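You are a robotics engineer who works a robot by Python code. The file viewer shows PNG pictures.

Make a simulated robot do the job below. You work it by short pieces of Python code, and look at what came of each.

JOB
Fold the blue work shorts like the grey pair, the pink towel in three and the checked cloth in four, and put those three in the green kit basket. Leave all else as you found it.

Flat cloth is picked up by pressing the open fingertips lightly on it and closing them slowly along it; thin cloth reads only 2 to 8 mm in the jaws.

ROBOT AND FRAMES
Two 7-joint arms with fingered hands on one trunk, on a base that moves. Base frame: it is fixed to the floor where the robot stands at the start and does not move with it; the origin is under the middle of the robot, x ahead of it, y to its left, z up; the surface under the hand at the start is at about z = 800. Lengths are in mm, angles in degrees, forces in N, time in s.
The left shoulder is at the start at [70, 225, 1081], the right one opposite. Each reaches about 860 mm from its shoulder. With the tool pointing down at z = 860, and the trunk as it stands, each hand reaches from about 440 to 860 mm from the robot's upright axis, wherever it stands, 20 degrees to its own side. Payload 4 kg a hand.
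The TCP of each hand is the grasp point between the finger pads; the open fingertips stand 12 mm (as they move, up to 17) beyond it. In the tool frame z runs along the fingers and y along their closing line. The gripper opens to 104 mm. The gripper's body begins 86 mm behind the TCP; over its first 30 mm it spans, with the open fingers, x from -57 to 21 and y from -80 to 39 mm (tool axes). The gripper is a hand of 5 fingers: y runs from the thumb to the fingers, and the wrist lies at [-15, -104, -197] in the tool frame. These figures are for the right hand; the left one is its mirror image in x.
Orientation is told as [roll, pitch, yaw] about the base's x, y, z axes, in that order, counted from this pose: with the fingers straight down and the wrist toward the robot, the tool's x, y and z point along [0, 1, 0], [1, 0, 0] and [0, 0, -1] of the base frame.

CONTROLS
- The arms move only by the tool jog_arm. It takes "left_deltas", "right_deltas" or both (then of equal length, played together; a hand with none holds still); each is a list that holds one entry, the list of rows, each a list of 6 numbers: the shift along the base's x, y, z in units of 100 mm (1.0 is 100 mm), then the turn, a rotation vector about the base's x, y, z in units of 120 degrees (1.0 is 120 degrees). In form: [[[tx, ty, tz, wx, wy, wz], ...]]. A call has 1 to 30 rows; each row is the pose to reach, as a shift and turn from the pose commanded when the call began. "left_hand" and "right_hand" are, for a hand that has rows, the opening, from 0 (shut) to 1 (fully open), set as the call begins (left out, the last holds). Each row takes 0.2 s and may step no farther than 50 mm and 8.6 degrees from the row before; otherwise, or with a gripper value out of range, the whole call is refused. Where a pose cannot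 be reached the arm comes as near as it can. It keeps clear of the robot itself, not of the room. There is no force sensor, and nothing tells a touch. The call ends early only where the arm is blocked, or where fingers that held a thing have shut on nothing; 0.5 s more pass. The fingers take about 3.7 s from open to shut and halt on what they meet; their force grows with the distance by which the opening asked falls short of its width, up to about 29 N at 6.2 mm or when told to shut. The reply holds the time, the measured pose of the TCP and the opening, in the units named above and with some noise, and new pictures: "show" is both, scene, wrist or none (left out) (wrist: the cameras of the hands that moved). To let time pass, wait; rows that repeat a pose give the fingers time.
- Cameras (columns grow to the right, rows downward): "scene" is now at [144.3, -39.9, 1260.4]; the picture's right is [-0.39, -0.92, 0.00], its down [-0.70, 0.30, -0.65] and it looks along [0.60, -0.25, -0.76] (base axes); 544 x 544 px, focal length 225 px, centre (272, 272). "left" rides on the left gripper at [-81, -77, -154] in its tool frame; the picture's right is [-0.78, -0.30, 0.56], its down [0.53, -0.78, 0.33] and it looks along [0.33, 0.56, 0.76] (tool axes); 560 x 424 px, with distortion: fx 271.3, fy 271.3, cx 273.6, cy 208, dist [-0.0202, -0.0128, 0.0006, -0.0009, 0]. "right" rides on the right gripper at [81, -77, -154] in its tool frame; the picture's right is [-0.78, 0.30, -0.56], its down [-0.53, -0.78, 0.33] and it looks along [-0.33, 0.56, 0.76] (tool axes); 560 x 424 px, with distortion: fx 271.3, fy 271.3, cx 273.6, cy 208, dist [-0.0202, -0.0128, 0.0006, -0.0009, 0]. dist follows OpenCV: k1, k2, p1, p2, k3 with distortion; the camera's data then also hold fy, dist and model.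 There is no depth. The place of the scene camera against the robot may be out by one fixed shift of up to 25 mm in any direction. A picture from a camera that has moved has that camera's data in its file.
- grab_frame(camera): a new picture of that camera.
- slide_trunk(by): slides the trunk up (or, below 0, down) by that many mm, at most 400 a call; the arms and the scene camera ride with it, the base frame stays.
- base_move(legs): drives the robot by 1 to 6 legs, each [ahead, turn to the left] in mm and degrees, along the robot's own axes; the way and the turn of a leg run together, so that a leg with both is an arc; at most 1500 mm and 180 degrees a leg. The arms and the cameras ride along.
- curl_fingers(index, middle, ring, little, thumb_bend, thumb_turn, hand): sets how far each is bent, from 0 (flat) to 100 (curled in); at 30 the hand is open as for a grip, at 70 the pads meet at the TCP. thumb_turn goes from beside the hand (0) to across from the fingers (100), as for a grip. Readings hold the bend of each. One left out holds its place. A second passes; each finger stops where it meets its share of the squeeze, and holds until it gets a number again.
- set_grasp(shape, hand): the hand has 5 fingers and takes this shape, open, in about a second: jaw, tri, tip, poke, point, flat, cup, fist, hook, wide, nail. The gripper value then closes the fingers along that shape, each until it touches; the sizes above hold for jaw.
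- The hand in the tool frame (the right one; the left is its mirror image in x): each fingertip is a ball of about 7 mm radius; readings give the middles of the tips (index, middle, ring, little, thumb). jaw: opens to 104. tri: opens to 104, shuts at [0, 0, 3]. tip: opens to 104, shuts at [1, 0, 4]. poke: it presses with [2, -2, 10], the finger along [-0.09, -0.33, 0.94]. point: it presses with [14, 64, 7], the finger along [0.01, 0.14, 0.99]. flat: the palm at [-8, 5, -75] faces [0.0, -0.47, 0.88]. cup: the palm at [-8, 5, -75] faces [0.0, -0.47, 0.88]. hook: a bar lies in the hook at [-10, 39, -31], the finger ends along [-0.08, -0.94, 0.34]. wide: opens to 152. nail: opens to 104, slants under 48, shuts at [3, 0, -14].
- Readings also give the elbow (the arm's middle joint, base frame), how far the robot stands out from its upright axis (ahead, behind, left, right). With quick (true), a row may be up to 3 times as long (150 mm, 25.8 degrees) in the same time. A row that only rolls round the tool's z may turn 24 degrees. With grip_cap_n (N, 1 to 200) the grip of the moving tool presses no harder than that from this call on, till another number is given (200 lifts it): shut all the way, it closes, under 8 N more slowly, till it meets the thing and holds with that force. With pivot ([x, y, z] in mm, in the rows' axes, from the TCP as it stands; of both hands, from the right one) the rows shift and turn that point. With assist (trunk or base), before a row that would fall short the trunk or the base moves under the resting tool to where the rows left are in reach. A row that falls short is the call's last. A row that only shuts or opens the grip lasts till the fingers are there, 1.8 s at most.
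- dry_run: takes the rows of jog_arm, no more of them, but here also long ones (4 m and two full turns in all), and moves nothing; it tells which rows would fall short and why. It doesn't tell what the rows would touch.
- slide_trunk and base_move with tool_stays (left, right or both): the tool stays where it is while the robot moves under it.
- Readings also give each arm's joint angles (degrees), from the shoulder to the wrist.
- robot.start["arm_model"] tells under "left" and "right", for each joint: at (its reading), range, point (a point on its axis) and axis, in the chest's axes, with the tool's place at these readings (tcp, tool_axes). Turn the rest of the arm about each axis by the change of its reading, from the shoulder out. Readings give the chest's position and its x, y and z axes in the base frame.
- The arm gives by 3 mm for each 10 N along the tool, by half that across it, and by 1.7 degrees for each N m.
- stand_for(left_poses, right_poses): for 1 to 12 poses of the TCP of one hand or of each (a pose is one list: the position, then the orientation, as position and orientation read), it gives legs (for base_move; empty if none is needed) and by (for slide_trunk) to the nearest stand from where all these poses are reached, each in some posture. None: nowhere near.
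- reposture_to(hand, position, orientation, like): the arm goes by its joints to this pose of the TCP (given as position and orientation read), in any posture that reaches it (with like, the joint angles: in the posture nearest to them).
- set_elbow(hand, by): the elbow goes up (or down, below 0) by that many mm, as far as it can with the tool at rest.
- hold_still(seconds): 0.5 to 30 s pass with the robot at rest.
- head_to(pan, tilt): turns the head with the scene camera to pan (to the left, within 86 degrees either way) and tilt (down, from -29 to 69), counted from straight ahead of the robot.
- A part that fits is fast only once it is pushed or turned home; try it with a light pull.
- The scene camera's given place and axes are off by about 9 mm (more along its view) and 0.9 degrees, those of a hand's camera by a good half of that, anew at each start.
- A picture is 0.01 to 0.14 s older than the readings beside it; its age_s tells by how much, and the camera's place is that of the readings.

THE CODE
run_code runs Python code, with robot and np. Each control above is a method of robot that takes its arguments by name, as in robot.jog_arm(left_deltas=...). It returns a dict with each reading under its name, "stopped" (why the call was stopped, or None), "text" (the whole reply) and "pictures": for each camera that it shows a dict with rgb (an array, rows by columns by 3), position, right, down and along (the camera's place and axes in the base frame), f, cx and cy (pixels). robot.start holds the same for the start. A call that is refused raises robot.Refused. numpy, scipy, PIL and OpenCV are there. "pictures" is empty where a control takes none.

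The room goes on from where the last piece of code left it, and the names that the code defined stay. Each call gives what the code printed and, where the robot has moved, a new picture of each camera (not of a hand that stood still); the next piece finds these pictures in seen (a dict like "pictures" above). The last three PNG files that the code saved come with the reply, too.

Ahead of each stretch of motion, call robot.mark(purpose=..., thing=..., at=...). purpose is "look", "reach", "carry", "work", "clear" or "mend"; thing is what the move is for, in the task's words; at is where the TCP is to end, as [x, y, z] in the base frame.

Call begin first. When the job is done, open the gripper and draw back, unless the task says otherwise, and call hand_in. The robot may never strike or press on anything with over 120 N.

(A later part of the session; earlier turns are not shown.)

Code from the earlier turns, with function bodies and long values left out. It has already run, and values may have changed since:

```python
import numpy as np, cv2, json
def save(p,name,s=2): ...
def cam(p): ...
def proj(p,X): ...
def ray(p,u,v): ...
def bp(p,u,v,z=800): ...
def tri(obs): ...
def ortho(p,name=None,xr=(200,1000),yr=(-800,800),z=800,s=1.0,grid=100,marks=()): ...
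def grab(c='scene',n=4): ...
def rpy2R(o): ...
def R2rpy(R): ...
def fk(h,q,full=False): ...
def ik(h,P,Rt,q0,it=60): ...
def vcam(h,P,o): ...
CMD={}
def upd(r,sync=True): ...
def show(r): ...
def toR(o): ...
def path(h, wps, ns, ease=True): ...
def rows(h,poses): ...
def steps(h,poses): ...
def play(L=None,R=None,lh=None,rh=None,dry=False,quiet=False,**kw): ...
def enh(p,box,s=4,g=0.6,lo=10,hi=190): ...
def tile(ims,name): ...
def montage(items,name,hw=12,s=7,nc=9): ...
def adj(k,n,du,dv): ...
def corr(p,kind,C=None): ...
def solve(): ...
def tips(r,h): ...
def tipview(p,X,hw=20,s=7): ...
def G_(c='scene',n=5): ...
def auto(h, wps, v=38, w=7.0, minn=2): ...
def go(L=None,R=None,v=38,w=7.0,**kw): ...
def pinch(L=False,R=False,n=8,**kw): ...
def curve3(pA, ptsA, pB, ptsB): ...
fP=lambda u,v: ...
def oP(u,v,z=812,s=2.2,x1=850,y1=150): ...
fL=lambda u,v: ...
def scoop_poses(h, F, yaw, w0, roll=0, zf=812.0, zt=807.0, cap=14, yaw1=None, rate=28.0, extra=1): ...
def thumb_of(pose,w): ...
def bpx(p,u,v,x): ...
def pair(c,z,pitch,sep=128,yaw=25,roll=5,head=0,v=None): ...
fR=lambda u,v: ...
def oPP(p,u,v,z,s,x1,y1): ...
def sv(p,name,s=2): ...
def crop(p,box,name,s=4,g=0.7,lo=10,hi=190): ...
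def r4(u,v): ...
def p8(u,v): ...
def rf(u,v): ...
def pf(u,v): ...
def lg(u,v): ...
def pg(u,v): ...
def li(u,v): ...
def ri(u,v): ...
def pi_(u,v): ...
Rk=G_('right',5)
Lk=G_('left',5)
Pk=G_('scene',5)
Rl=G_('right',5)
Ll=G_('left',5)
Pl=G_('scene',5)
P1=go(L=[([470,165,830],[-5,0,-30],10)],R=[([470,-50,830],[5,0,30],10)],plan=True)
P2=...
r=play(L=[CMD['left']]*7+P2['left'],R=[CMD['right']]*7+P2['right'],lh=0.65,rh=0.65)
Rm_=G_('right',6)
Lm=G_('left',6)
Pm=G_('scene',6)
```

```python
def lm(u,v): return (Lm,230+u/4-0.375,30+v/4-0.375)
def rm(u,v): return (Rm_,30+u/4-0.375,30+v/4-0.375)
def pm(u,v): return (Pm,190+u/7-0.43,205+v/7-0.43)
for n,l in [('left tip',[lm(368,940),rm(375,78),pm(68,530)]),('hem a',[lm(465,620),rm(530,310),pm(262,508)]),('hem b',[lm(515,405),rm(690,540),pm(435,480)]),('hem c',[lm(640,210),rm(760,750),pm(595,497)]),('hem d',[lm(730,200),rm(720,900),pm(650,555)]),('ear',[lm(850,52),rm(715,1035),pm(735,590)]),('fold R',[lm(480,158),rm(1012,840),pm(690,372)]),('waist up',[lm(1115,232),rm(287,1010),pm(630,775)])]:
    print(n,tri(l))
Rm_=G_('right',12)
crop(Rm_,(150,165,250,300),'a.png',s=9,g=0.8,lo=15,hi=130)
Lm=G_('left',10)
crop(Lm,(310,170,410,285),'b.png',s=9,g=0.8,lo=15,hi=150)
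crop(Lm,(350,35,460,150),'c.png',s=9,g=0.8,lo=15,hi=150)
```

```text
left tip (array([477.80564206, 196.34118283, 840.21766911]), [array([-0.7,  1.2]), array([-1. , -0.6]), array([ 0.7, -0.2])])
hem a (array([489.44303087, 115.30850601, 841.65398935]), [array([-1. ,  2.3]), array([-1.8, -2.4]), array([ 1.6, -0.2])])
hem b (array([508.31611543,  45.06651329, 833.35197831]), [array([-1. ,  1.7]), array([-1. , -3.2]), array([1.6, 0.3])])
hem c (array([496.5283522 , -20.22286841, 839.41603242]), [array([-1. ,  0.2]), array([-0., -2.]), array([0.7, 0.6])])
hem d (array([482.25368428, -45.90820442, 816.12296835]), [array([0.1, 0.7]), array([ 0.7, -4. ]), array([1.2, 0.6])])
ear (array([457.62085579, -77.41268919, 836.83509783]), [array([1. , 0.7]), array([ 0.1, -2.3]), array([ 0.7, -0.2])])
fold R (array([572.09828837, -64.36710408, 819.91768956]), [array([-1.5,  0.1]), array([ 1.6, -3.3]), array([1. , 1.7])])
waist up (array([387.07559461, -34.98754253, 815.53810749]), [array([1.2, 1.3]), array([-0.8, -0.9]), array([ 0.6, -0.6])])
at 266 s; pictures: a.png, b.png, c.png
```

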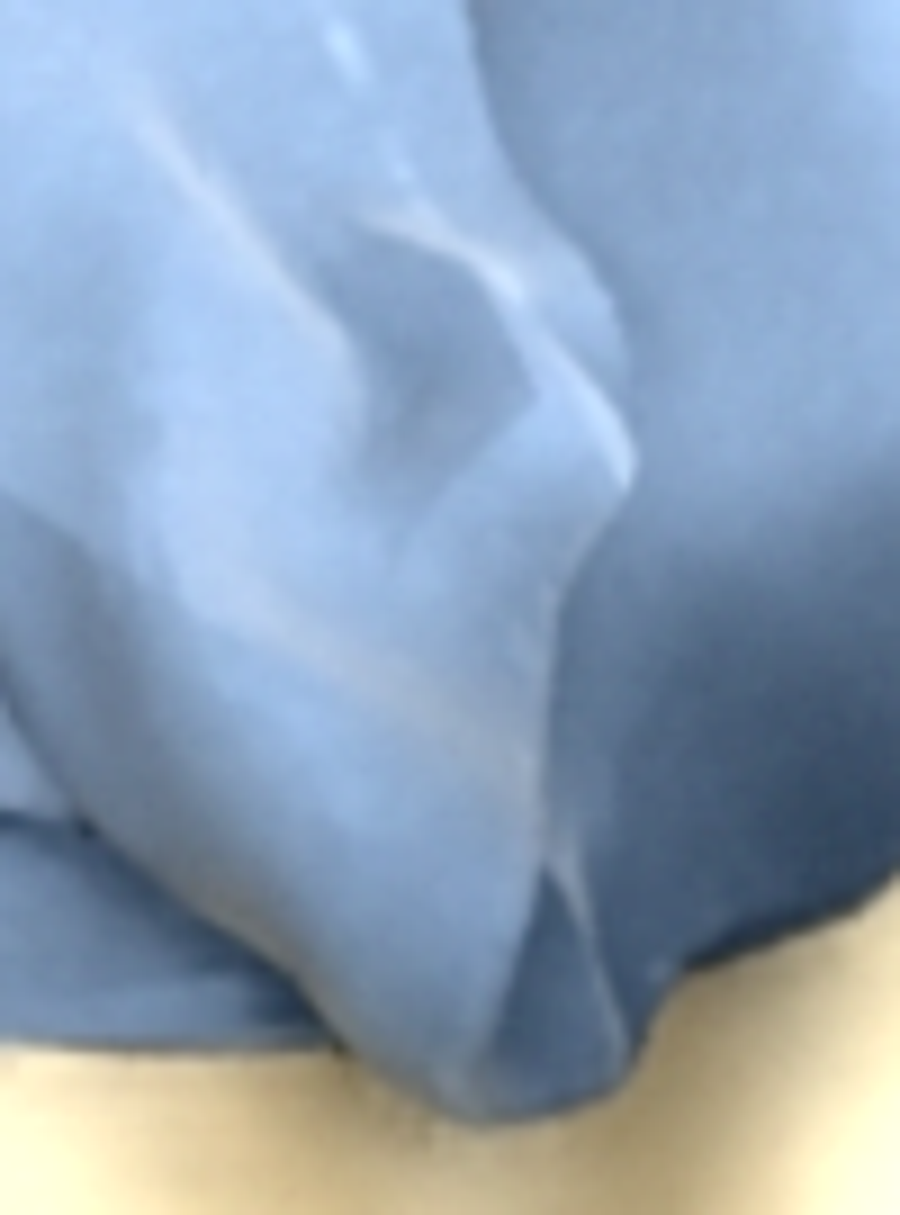

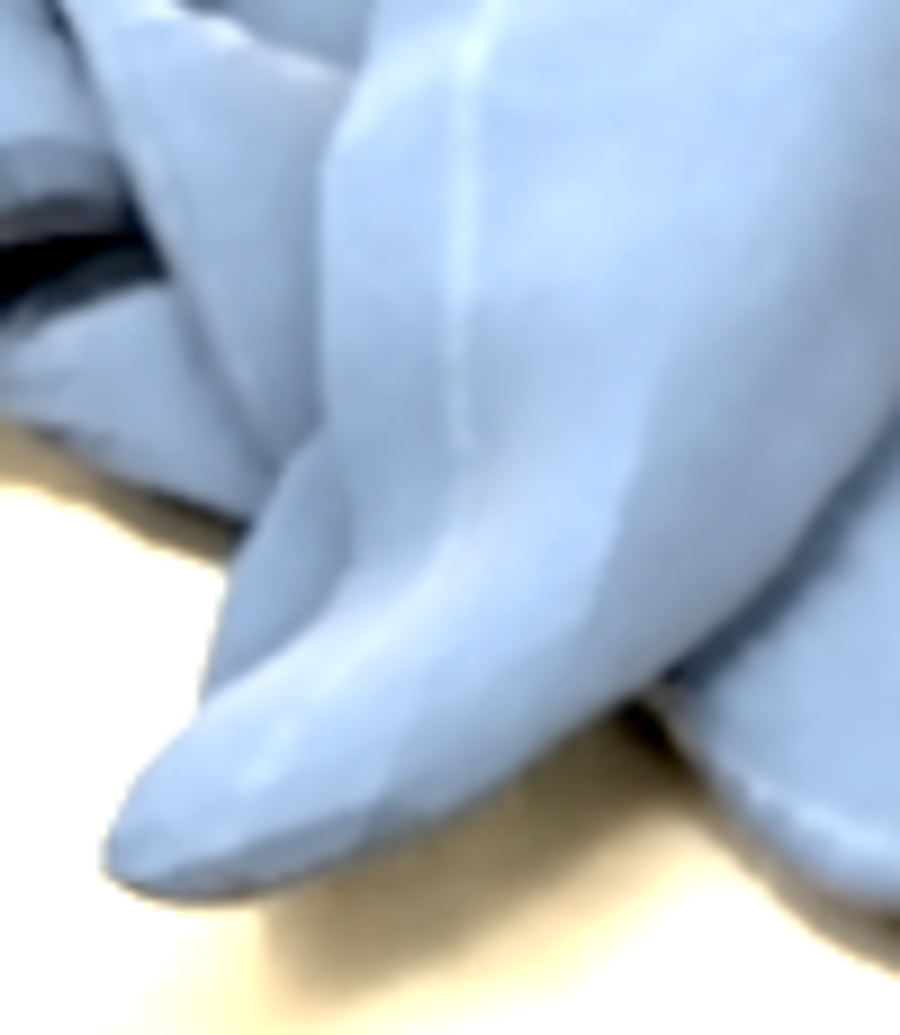

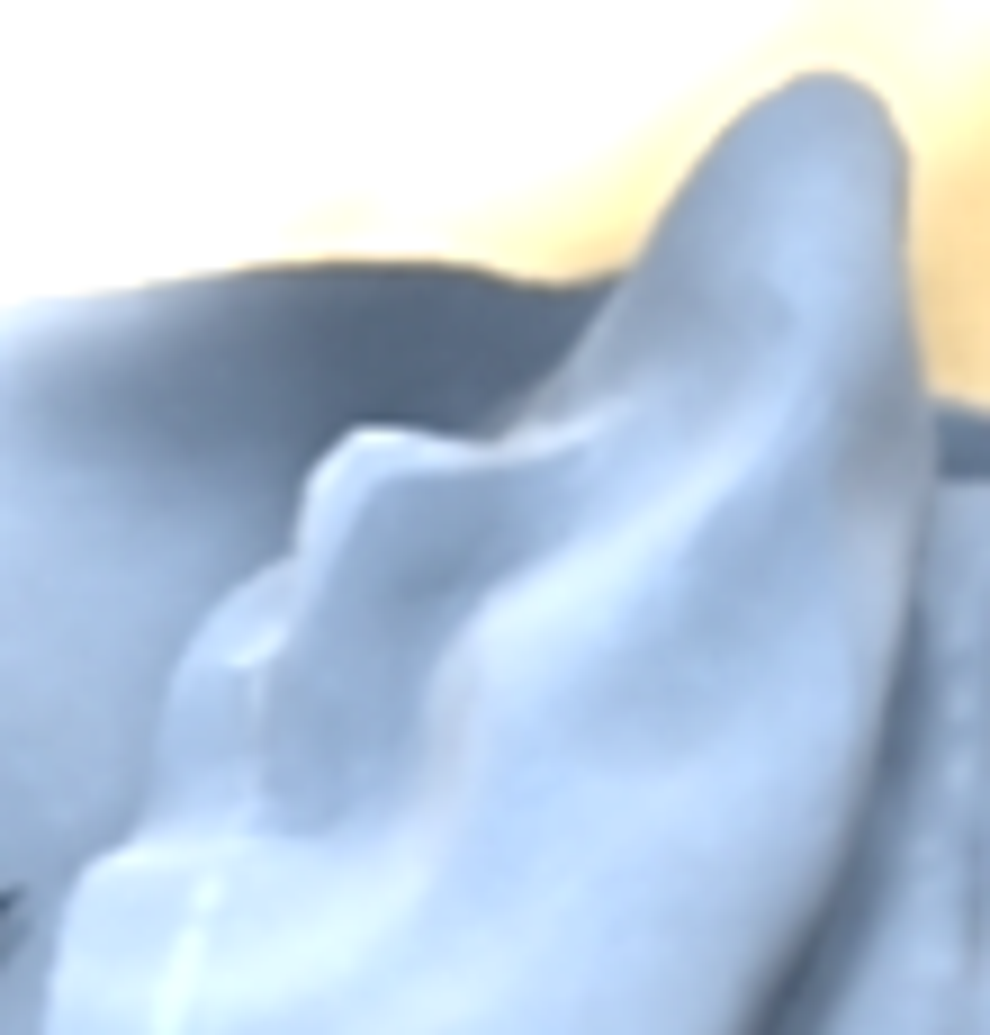

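```python
robot.mark(purpose="reach",thing="blue work shorts (upper hem, both ends)",at=[490,92,832])
r=go(L=[([478,178,880],[-5,0,-20]),([477,170,829],[-5,0,-18],18)],R=[([500,0,885],[5,0,18]),([503,14,835],[5,0,15],18)],lh=0.62,rh=0.58)
Rn=G_('right',4);Ln=G_('left',4)
crop(Ln,(200,100,460,380),'a.png',s=4,g=0.7,hi=170); crop(Rn,(120,100,380,380),'b.png',s=4,g=0.7,hi=170)
```

```text
t 267.9 stopped None chest [0.1, 0.0, 1230.7] base [-1.0, -0.5, -0.0]
  left [476.5, 169.8, 829.2] [-5.1, 0.1, -18.2] w 64.4 q [42.6, 54.8, -72.2, 114.8, 31.7, -51.6, 52.5] elb [214.0, 484.0, 1083.0]
  right [502.7, 13.9, 835.5] [4.9, 0.3, 15.0] w 60.5 q [43.3, 21.6, -70.2, 101.9, 19.7, -72.5, 59.2] elb [290.0, -329.0, 1007.0]
at 268 s; pictures: scene, right, left, a.png, b.png
```

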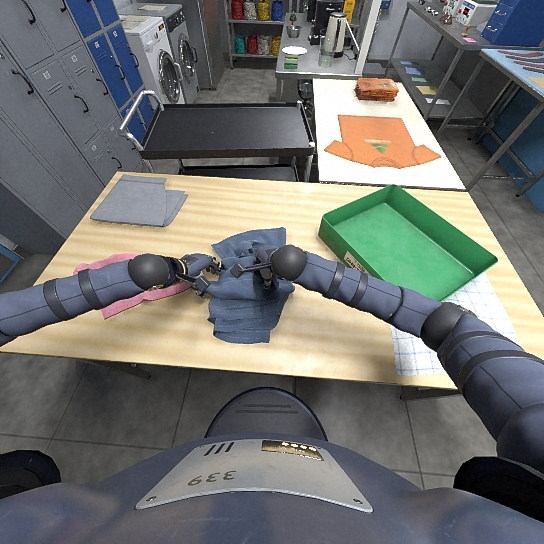

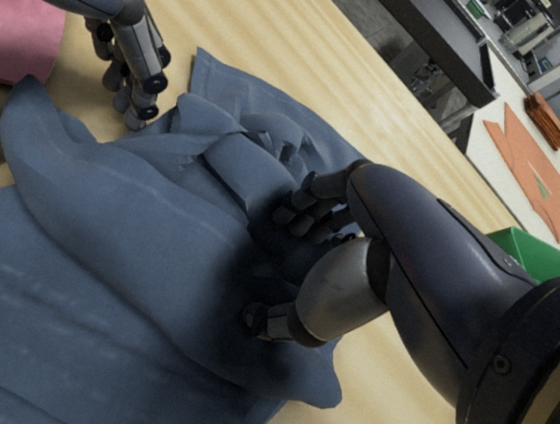

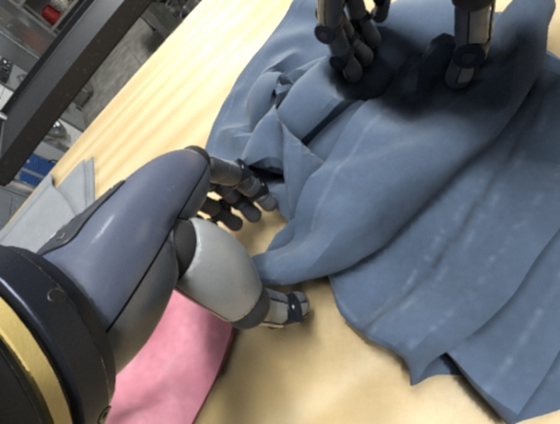

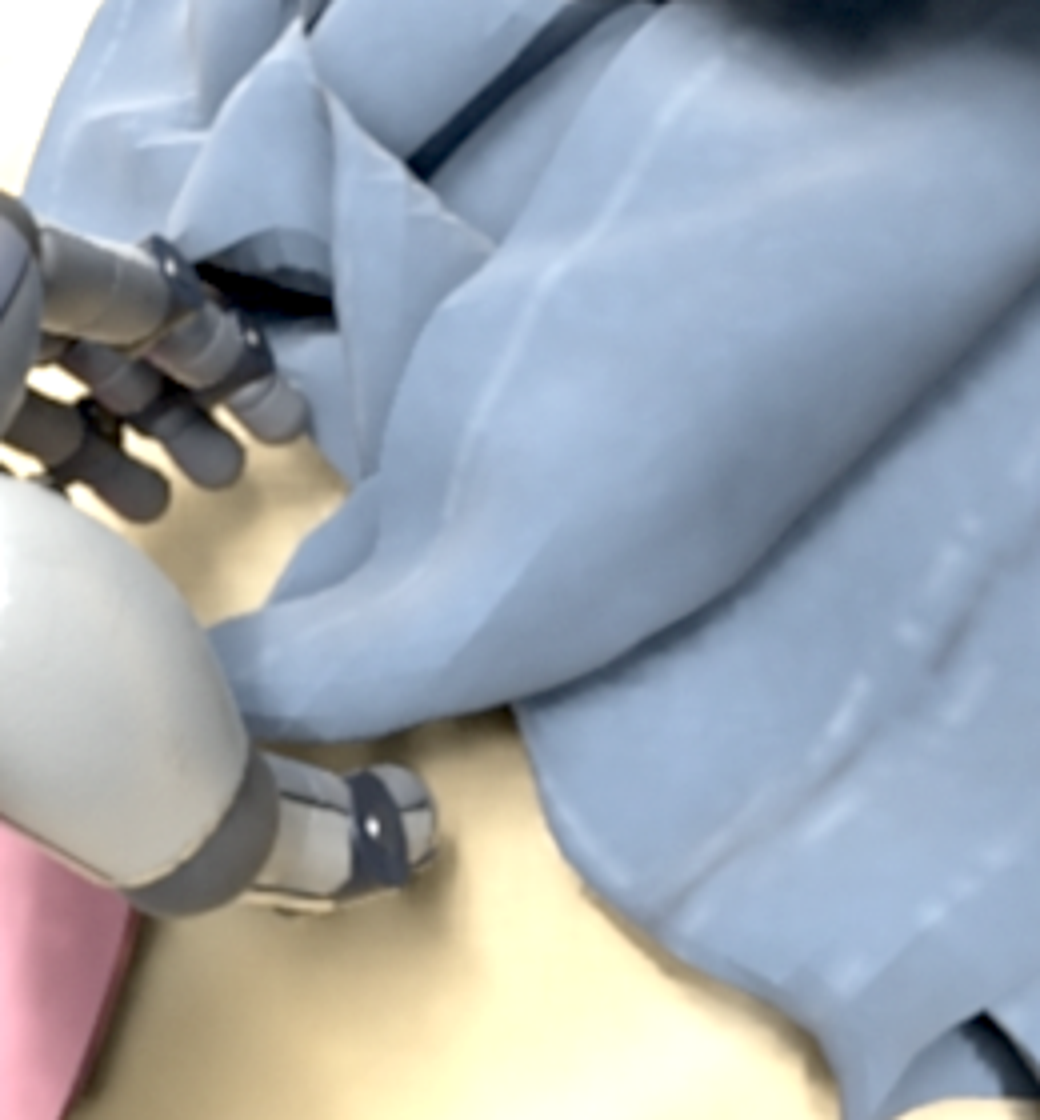

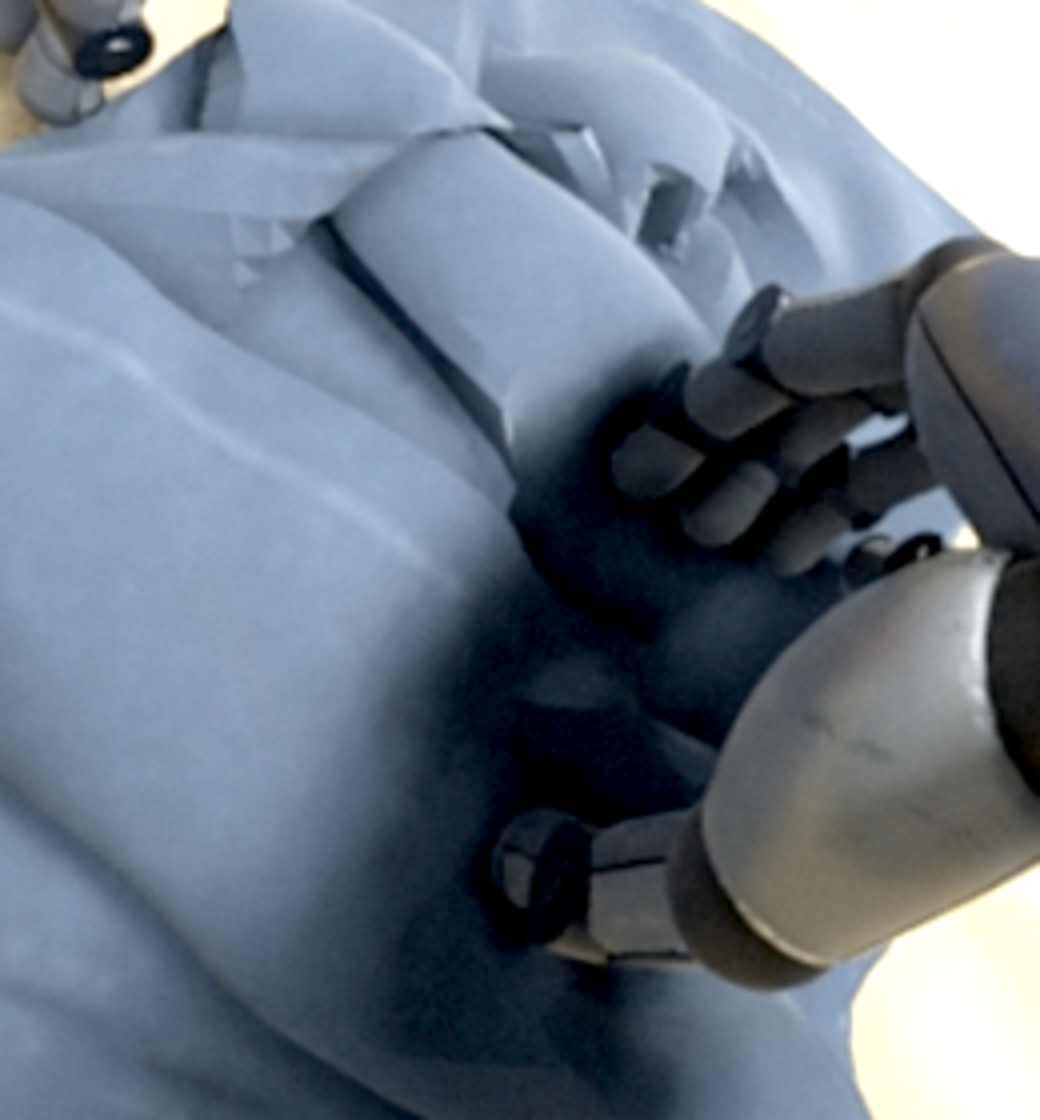

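```python
r=pinch(L=True,R=True,n=11,quiet=True)
robot.mark(purpose="work",thing="blue work shorts (unroll the upper leg)",at=[590,85,985])
r=go(L=[([500,168,900],[-5,-5,-20]),([580,165,965],[-5,-20,-24])],R=[([525,12,905],[5,-5,18]),([600,5,985],[5,-20,24])],v=28)
print(r['left_fingertips'],r['right_fingertips'])
Ro=G_('right',5);Lo=G_('left',5);Po=G_('scene',5)
crop(Lo,(200,0,560,424),'a.png',s=3,g=0.7,hi=170); crop(Ro,(0,0,380,424),'b.png',s=3,g=0.7,hi=170); crop(Po,(185,165,325,355),'c.png',s=6)
```

```text
left [[-6.5, 5.7, 4.7], [11.1, 5.8, 6.5], [27.8, 0.1, -0.3], [43.0, 0.8, -11.6], [-0.2, -10.4, 4.3]]
right [[8.6, 4.5, 4.7], [-10.1, -2.4, 3.4], [-27.2, 0.0, 0.5], [-43.4, 38.0, -11.6], [-0.5, 1.6, 2.4]]
t 274.9 stopped None chest [0.2, -0.1, 1230.5] base [-1.0, -0.5, -0.0]
  left [579.8, 164.7, 964.9] [-4.7, -19.8, -24.4] w 0.0 q [52.3, 56.3, -64.6, 111.8, 39.6, -39.6, 41.0] elb [232.0, 489.0, 1116.0]
  right [600.0, 4.8, 984.4] [4.8, -19.9, 24.2] w 0.0 q [54.9, 27.2, -63.4, 103.9, 25.4, -59.0, 48.0] elb [322.0, -360.0, 1064.0]
[[-5.9, 7.0, 5.0], [11.1, 5.8, 6.5], [27.8, 0.1, -0.3], [43.0, 0.8, -11.6], [-0.2, -10.4, 4.3]] [[7.7, 3.7, 5.1], [-12.5, 3.3, 3.7], [-27.3, 3.9, 0.0], [-42.7, 36.7, -12.3], [-1.4, -3.5, 1.0]]
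at 275 s; pictures: scene, right, left, a.png, b.png, c.png
```

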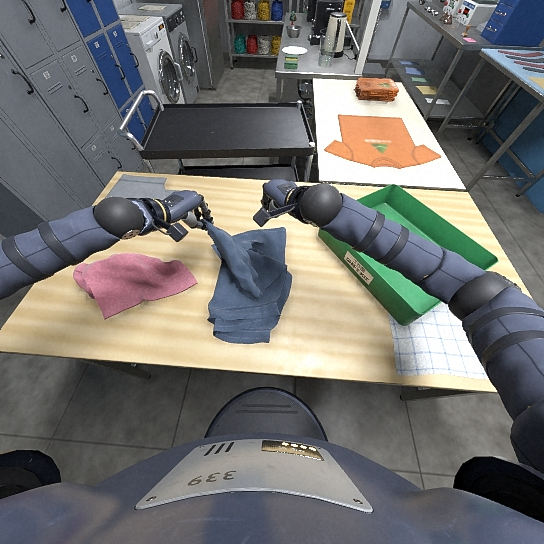

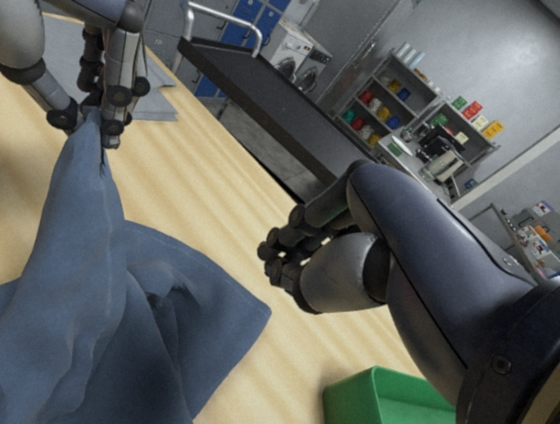

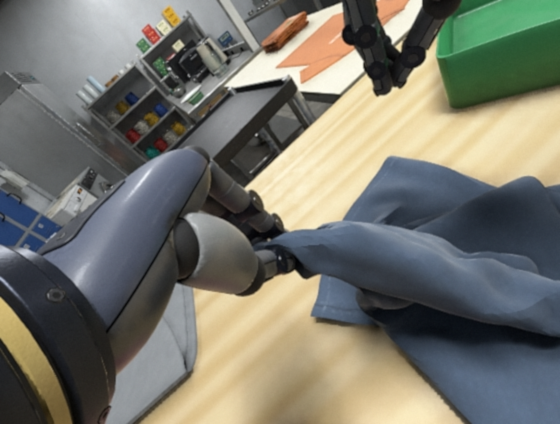

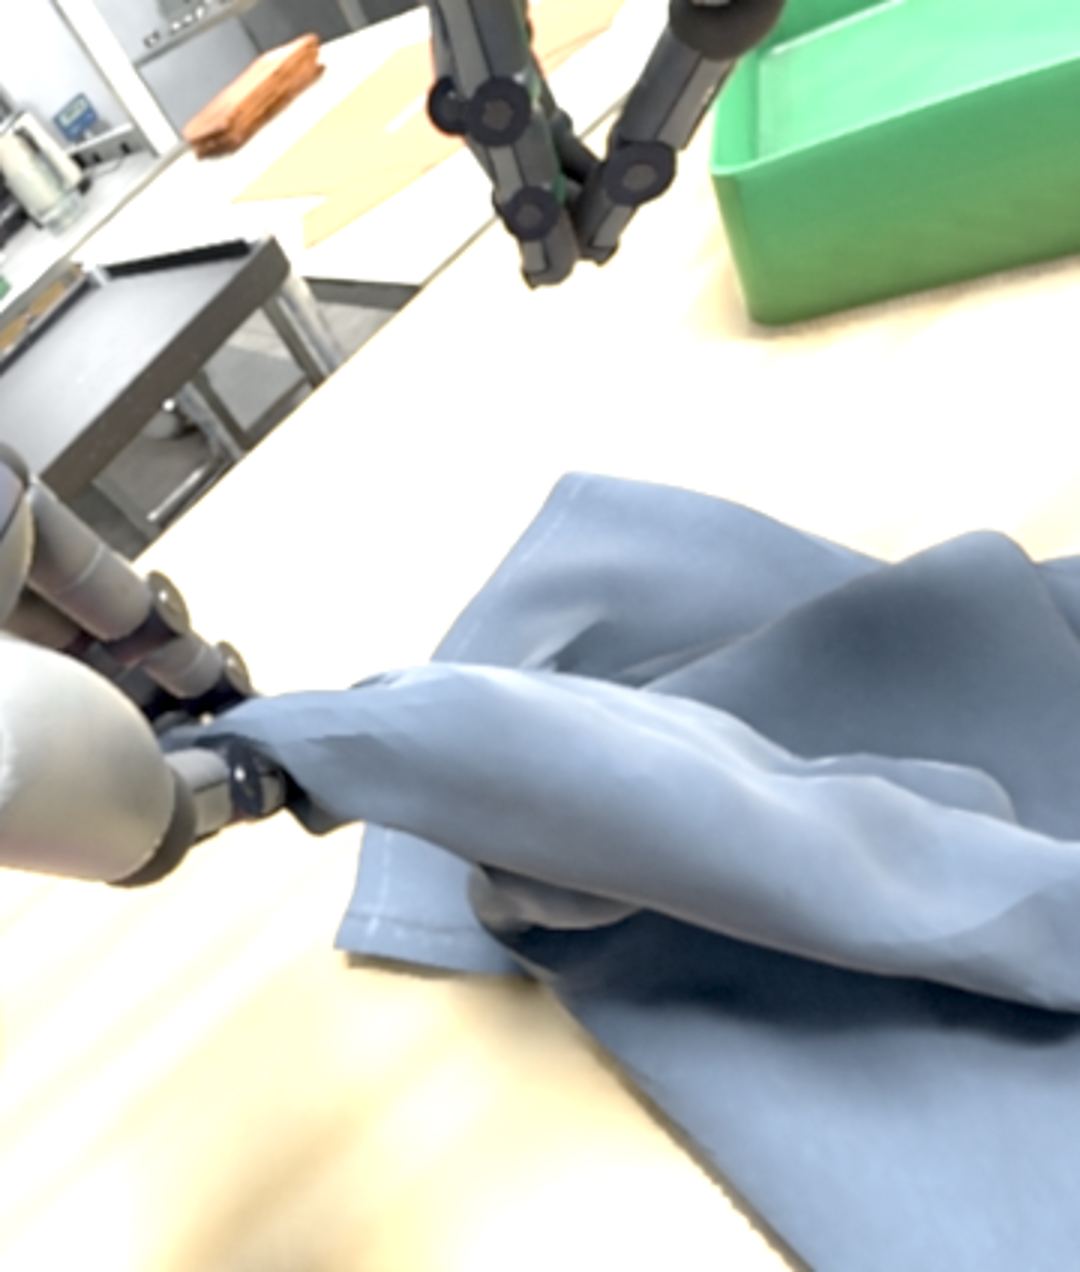

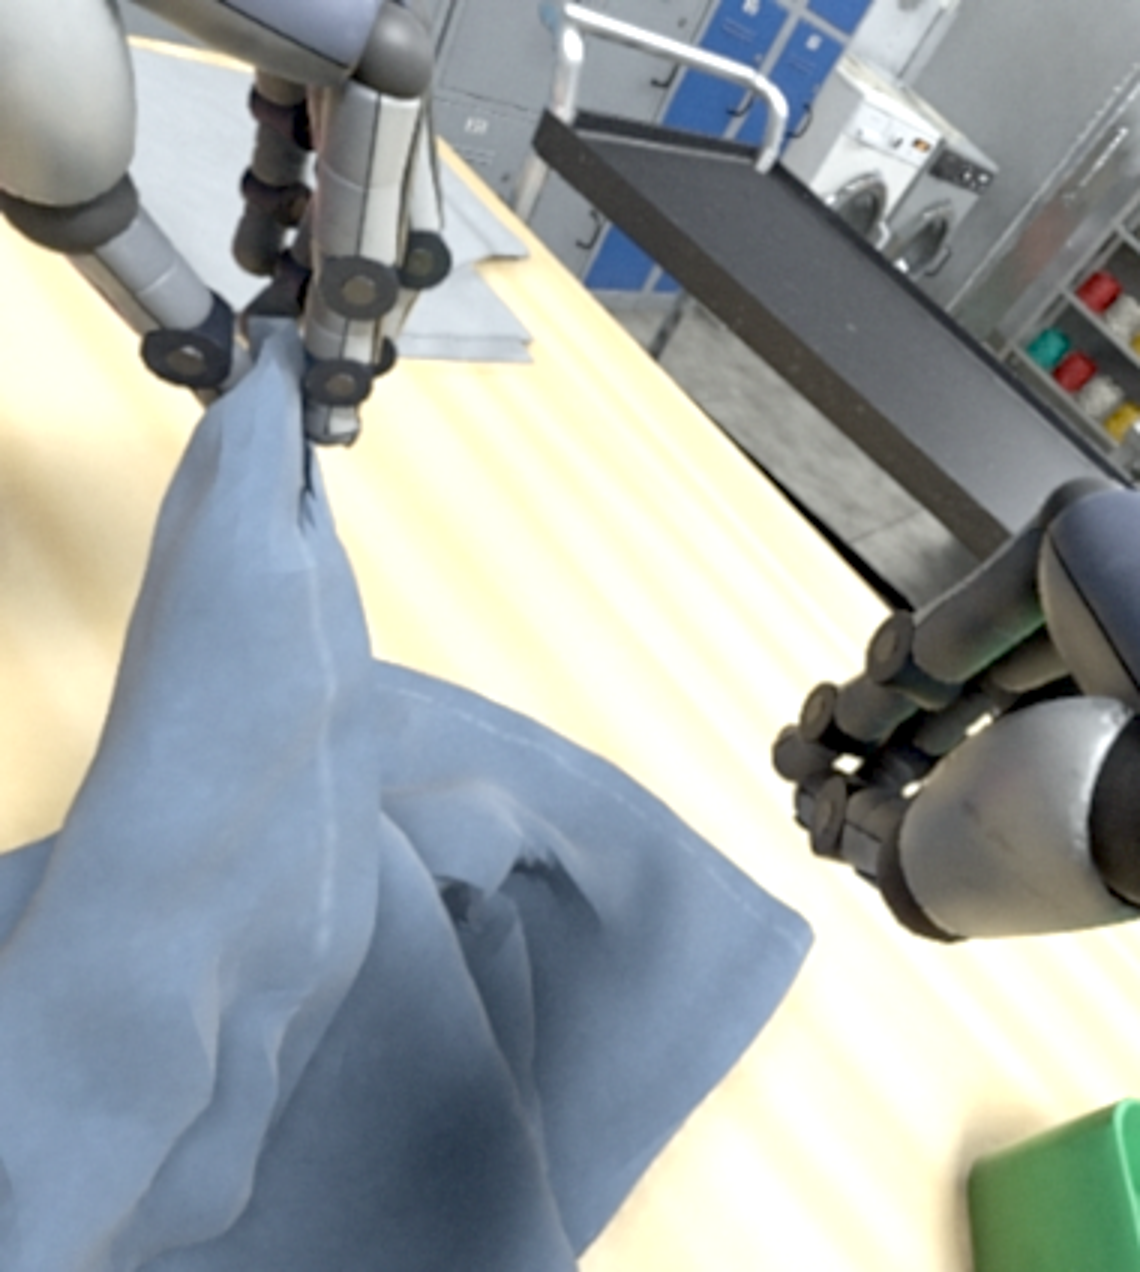

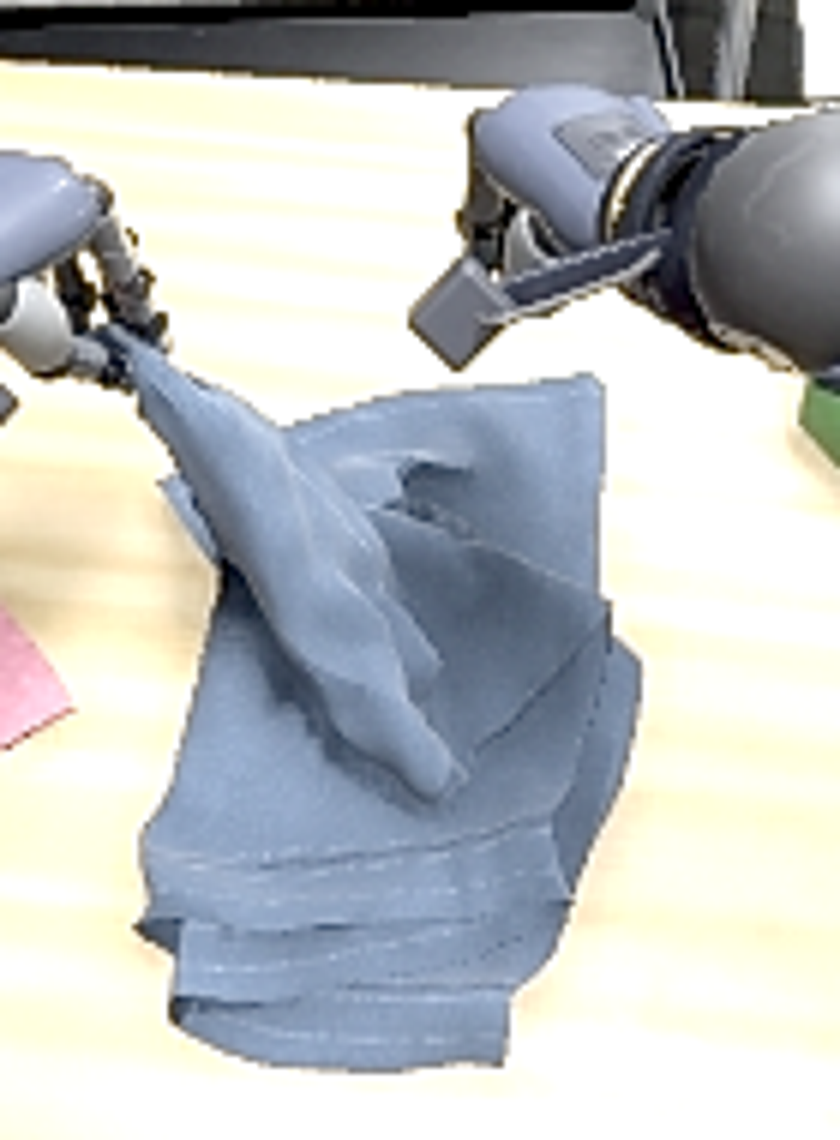

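```python
Ro=G_('right',14);Lo=G_('left',10);Po=G_('scene',12)
crop(Ro,(0,200,200,424),'a.png',s=5,g=0.9,lo=25,hi=125); crop(Lo,(380,170,560,350),'b.png',s=6,g=0.9,lo=20,hi=150); crop(Po,(205,225,295,310),'c.png',s=11,g=0.9,lo=30,hi=160)
```

```text
at 275 s; pictures: a.png, b.png, c.png
```

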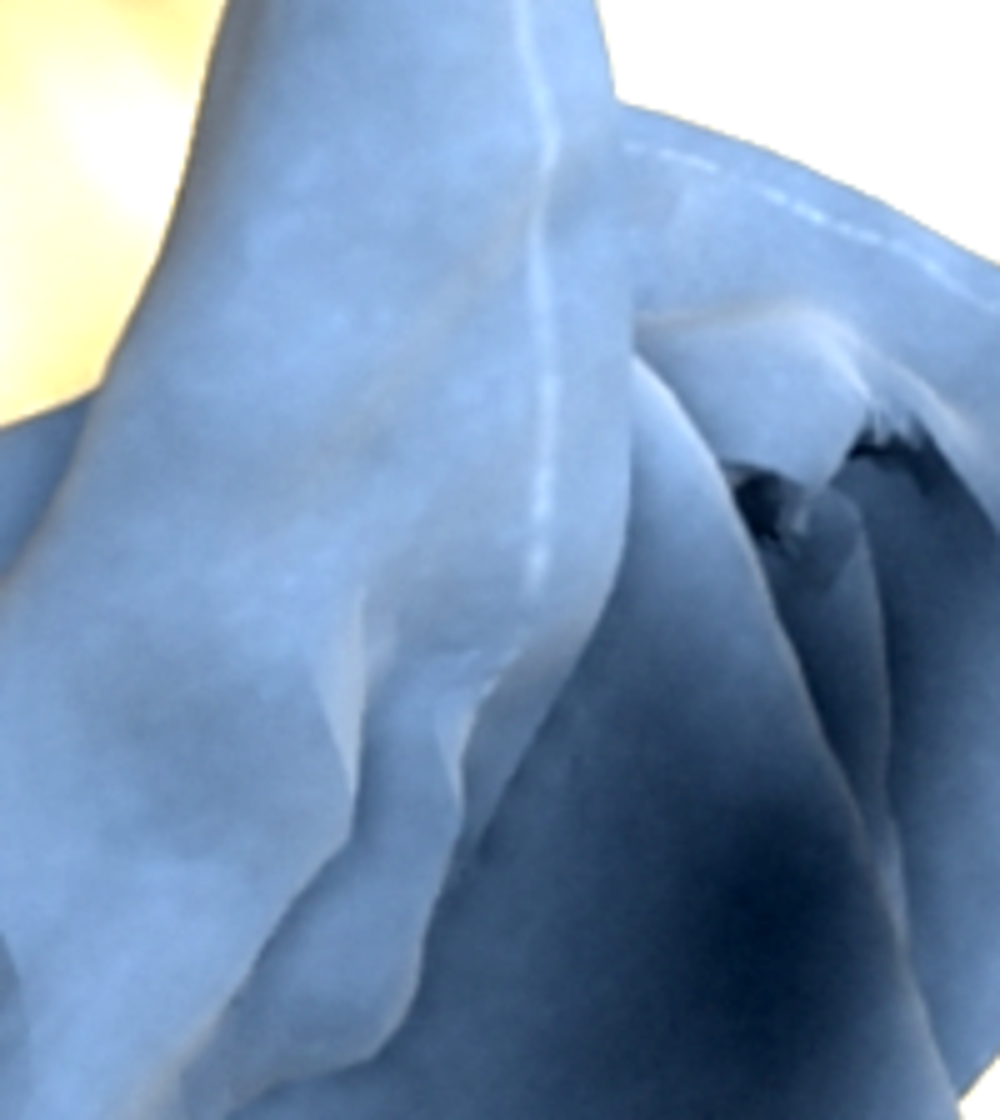

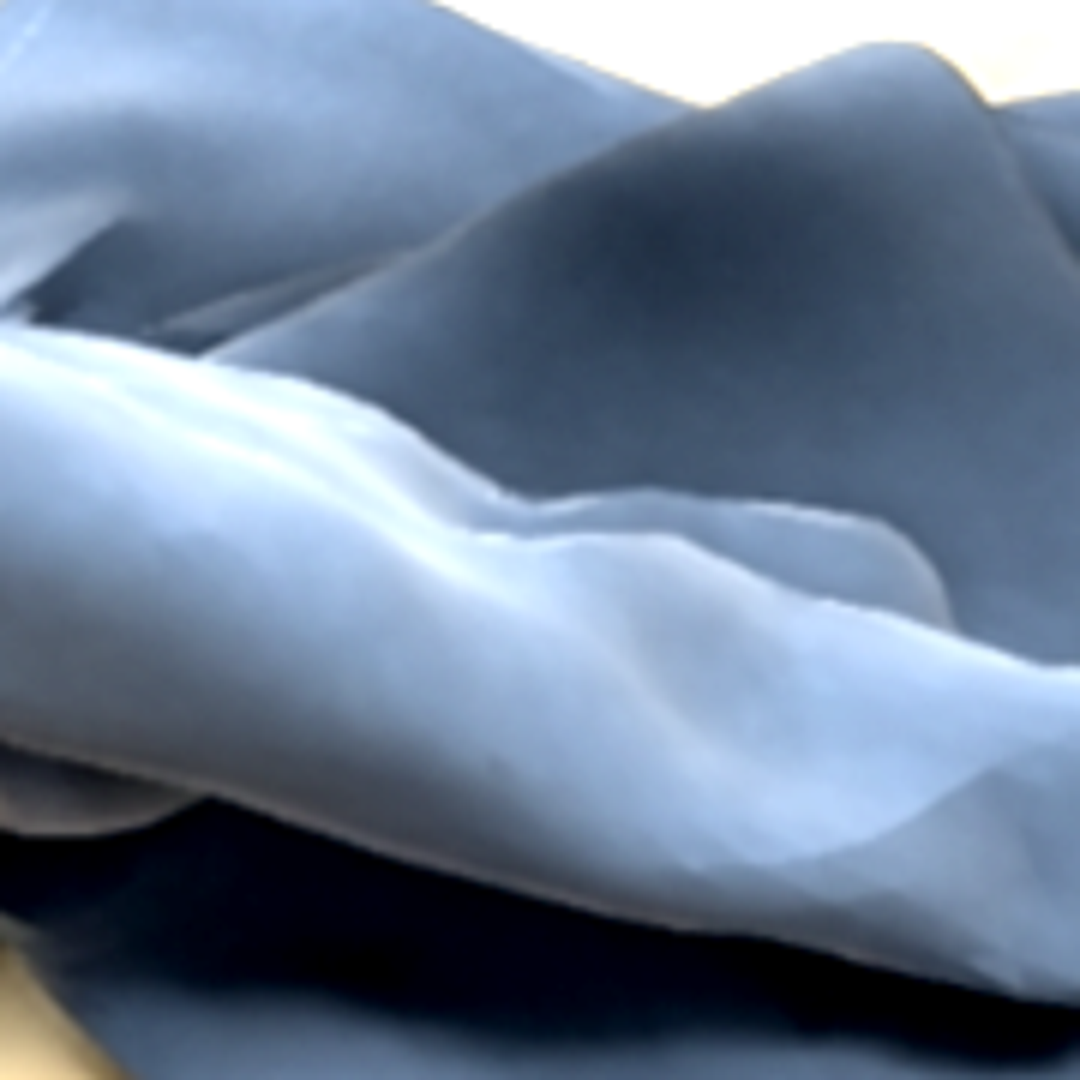

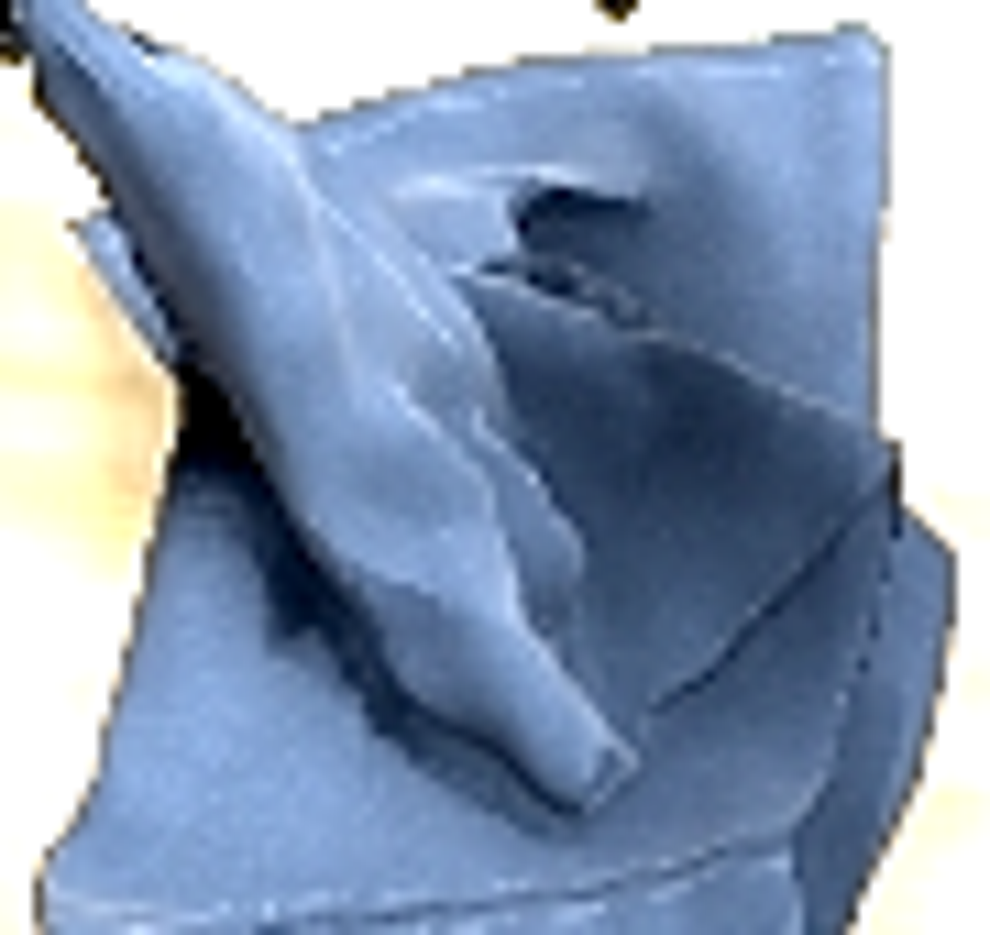

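```python
def ro(u,v): return (Ro,u/5-0.4,200+v/5-0.4)
def lo(u,v): return (Lo,380+u/6-0.42,170+v/6-0.42)
def po(u,v): return (Po,205+u/11-0.45,225+v/11-0.45)
for n,l in [('ridge top',[ro(460,790),lo(650,490),po(520,465)]),('ridge low',[ro(412,1005),lo(880,520),po(578,550)]),('ridge end',[ro(375,1055),lo(940,600),po(575,590)]),('roll crest',[ro(350,830),lo(670,535),po(490,490)]),('stitch end',[ro(537,580),po(450,345)]),('foldR',[lo(900,45),po(895,450)])]:
    print(n,tri(l))
print('ear',bp(Po,205+600/11,225+790/11,825), bp(Po,205+600/11,225+790/11,835))
```

```text
ridge top (array([519.81149615,  48.5588433 , 854.29316772]), [array([-1.8,  2.7]), array([-1.1,  1.2]), array([ 0.2, -0.6])])
ridge low (array([502.1011733 ,  31.68164042, 839.58820952]), [array([-2.9,  1.4]), array([-1.4,  0.8]), array([ 0.6, -0.5])])
ridge end (array([496.38121088,  31.81336886, 826.6913991 ]), [array([-5.1,  1.1]), array([-3.4, -0.8]), array([ 0.9, -0.2])])
roll crest (array([509.50324515,  54.8595281 , 857.98407576]), [array([ 1.6, -2.3]), array([4.2, 3.6]), array([ 0.4, -0.7])])
stitch end (array([541.62315384,  66.17662169, 873.80131918]), [array([-0.9, -1.9]), array([0.5, 0.2])])
foldR (array([540.94733313, -52.7731    , 830.95077531]), [array([0.3, 0.2]), array([ 0. , -0.1])])
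ear [435.50919841  23.70891773 825.        ] [430.6042321   23.18620737 835.        ]
at 275 s; pictures: none, as the robot has not moved
```

```python
o=[-20,-8,118]; Rr=rpy2R(o); T=np.array([506,38,842.]); H=T-Rr[:,2]*48
print(H, [np.round(T+Rr@np.array(v)) for v in ([6,30,4],[-11,30,4],[-27,30,0],[0,-31,3])])
P=go(R=[([545,-15,940],[-8,-14,72]),(list(H),o)],plan=True)
r=play(R=P['right']+[(T,Rr)],dry=True)
if 'every row is in reach' in r['text']:
    robot.mark(purpose="mend",thing="blue work shorts (pinch the rolled hem corner again)",at=list(T))
    r=play(R=P['right'],rh=0.45)
    Rp_=G_('right',8);Lp=G_('left',6)
    im=enh(Rp_,(100,100,360,380),4,0.8,15,150); 
    from PIL import ImageDraw
    d=ImageDraw.Draw(im)
    for v in ([6,30,4],[-11,30,4],[0,-31,3],[0,0,0]):
        u=proj(Rp_,T+Rr@np.array(v)); x,y=(u[0]-100+0.5)*4,(u[1]-100+0.5)*4; d.ellipse((x-6,y-6,x+6,y+6),outline='red',width=2)
    im.save('a.png'); crop(Lp,(380,130,560,350),'b.png',s=5,g=0.9,lo=20,hi=150)
```

```text
[494.45175674  24.75005308 886.66628465] [array([488.,  63., 840.]), array([502.,  70., 846.]), array([515.,  75., 855.]), array([521.,  12., 835.])]
R steps [48.  7.]
every row is in reach
right fingertips at the last pose, as now bent (base frame): [[499.0, 40.0, 835.0], [516.0, 46.0, 843.0], [527.0, 52.0, 852.0], [523.0, 83.0, 873.0], [508.0, 36.0, 841.0]]
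t 278.5 stopped None chest [0.3, 0.2, 1231.7] base [-1.0, -0.5, -0.0]
  left [579.6, 165.0, 964.9] [-4.7, -19.8, -24.3] w 0.0 q [52.1, 56.3, -64.6, 111.8, 39.2, -39.6, 41.3] elb [232.0, 489.0, 1117.0]
  right [494.6, 25.0, 886.5] [-20.1, -8.2, 118.3] w 47.5 q [60.6, 29.2, -78.5, 89.3, 102.0, -50.8, -80.2] elb [331.0, -369.0, 1089.0]
at 278 s; pictures: scene, right, a.png, b.png
```

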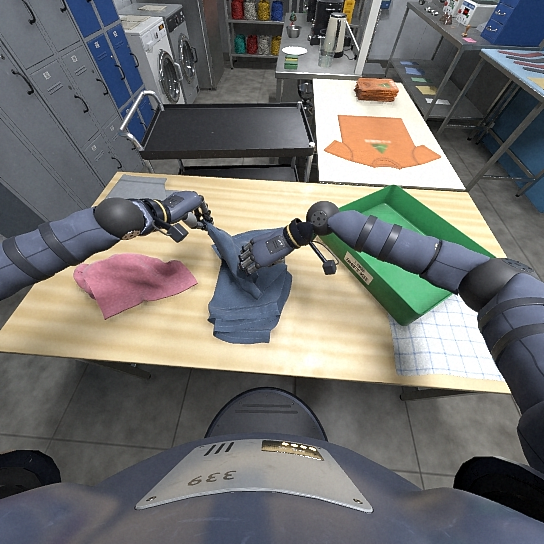

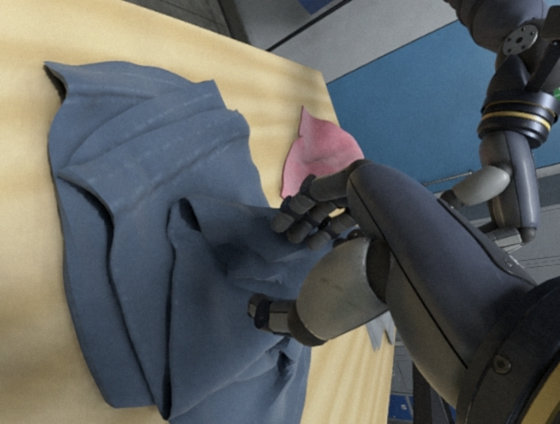

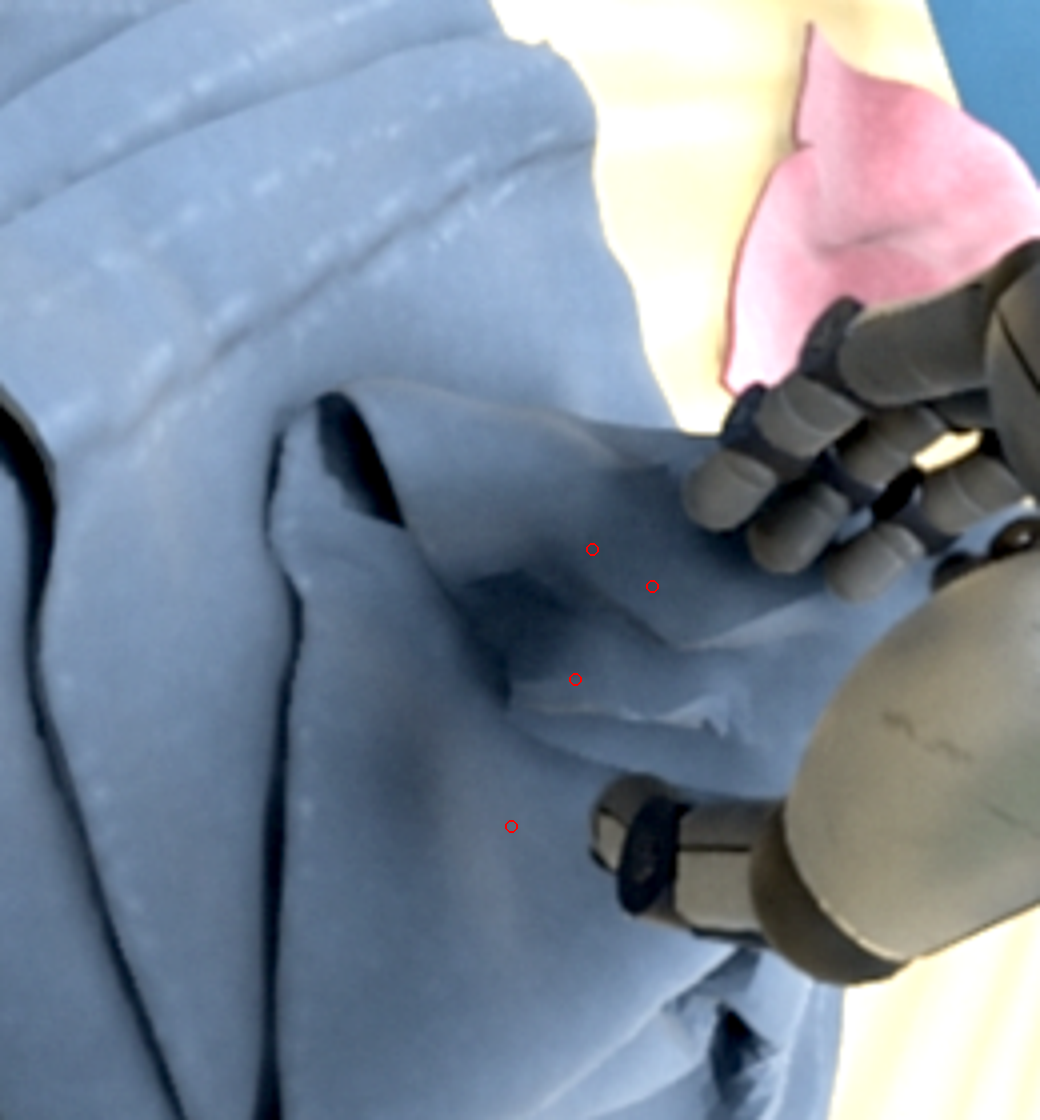

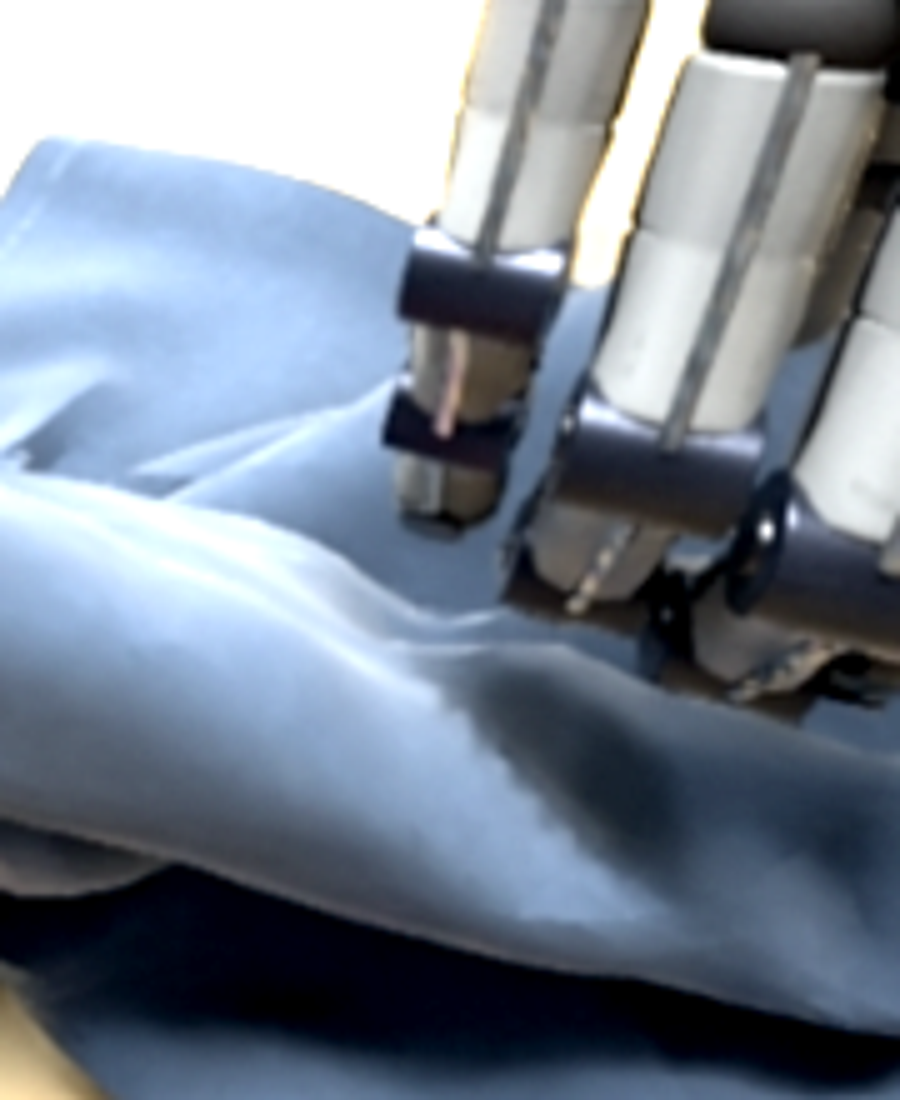

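```python
T=np.array([505,37,837.])
P=go(R=[(list(T),o,16)],plan=True)
r=play(R=P['right'],quiet=True)
r=pinch(R=True,n=9)
Rq=G_('right',8);Lq=G_('left',6)
crop(Rq,(120,120,380,380),'a.png',s=4,g=0.7,lo=10,hi=150); crop(Lq,(380,130,560,350),'b.png',s=5,g=0.9,lo=20,hi=150)
```

```text
t 282.8 stopped None chest [0.2, -0.0, 1231.3] base [-1.0, -0.5, -0.0]
  left [579.6, 164.9, 964.9] [-4.7, -19.8, -24.3] w 0.0 q [52.2, 56.3, -64.6, 111.8, 39.3, -39.6, 41.3] elb [232.0, 489.0, 1117.0]
  right [504.8, 37.1, 836.8] [-20.1, -8.2, 118.1] w 0.0 q [57.1, 24.6, -79.6, 80.4, 102.8, -48.8, -87.2] elb [331.0, -344.0, 1067.0]
right [[7.1, 4.0, 4.1], [-6.6, 1.5, 3.7], [-27.5, 0.6, 0.4], [-42.9, 1.5, -12.5], [0.0, -1.1, 3.2]]
at 283 s; pictures: scene, right, a.png, b.png
```

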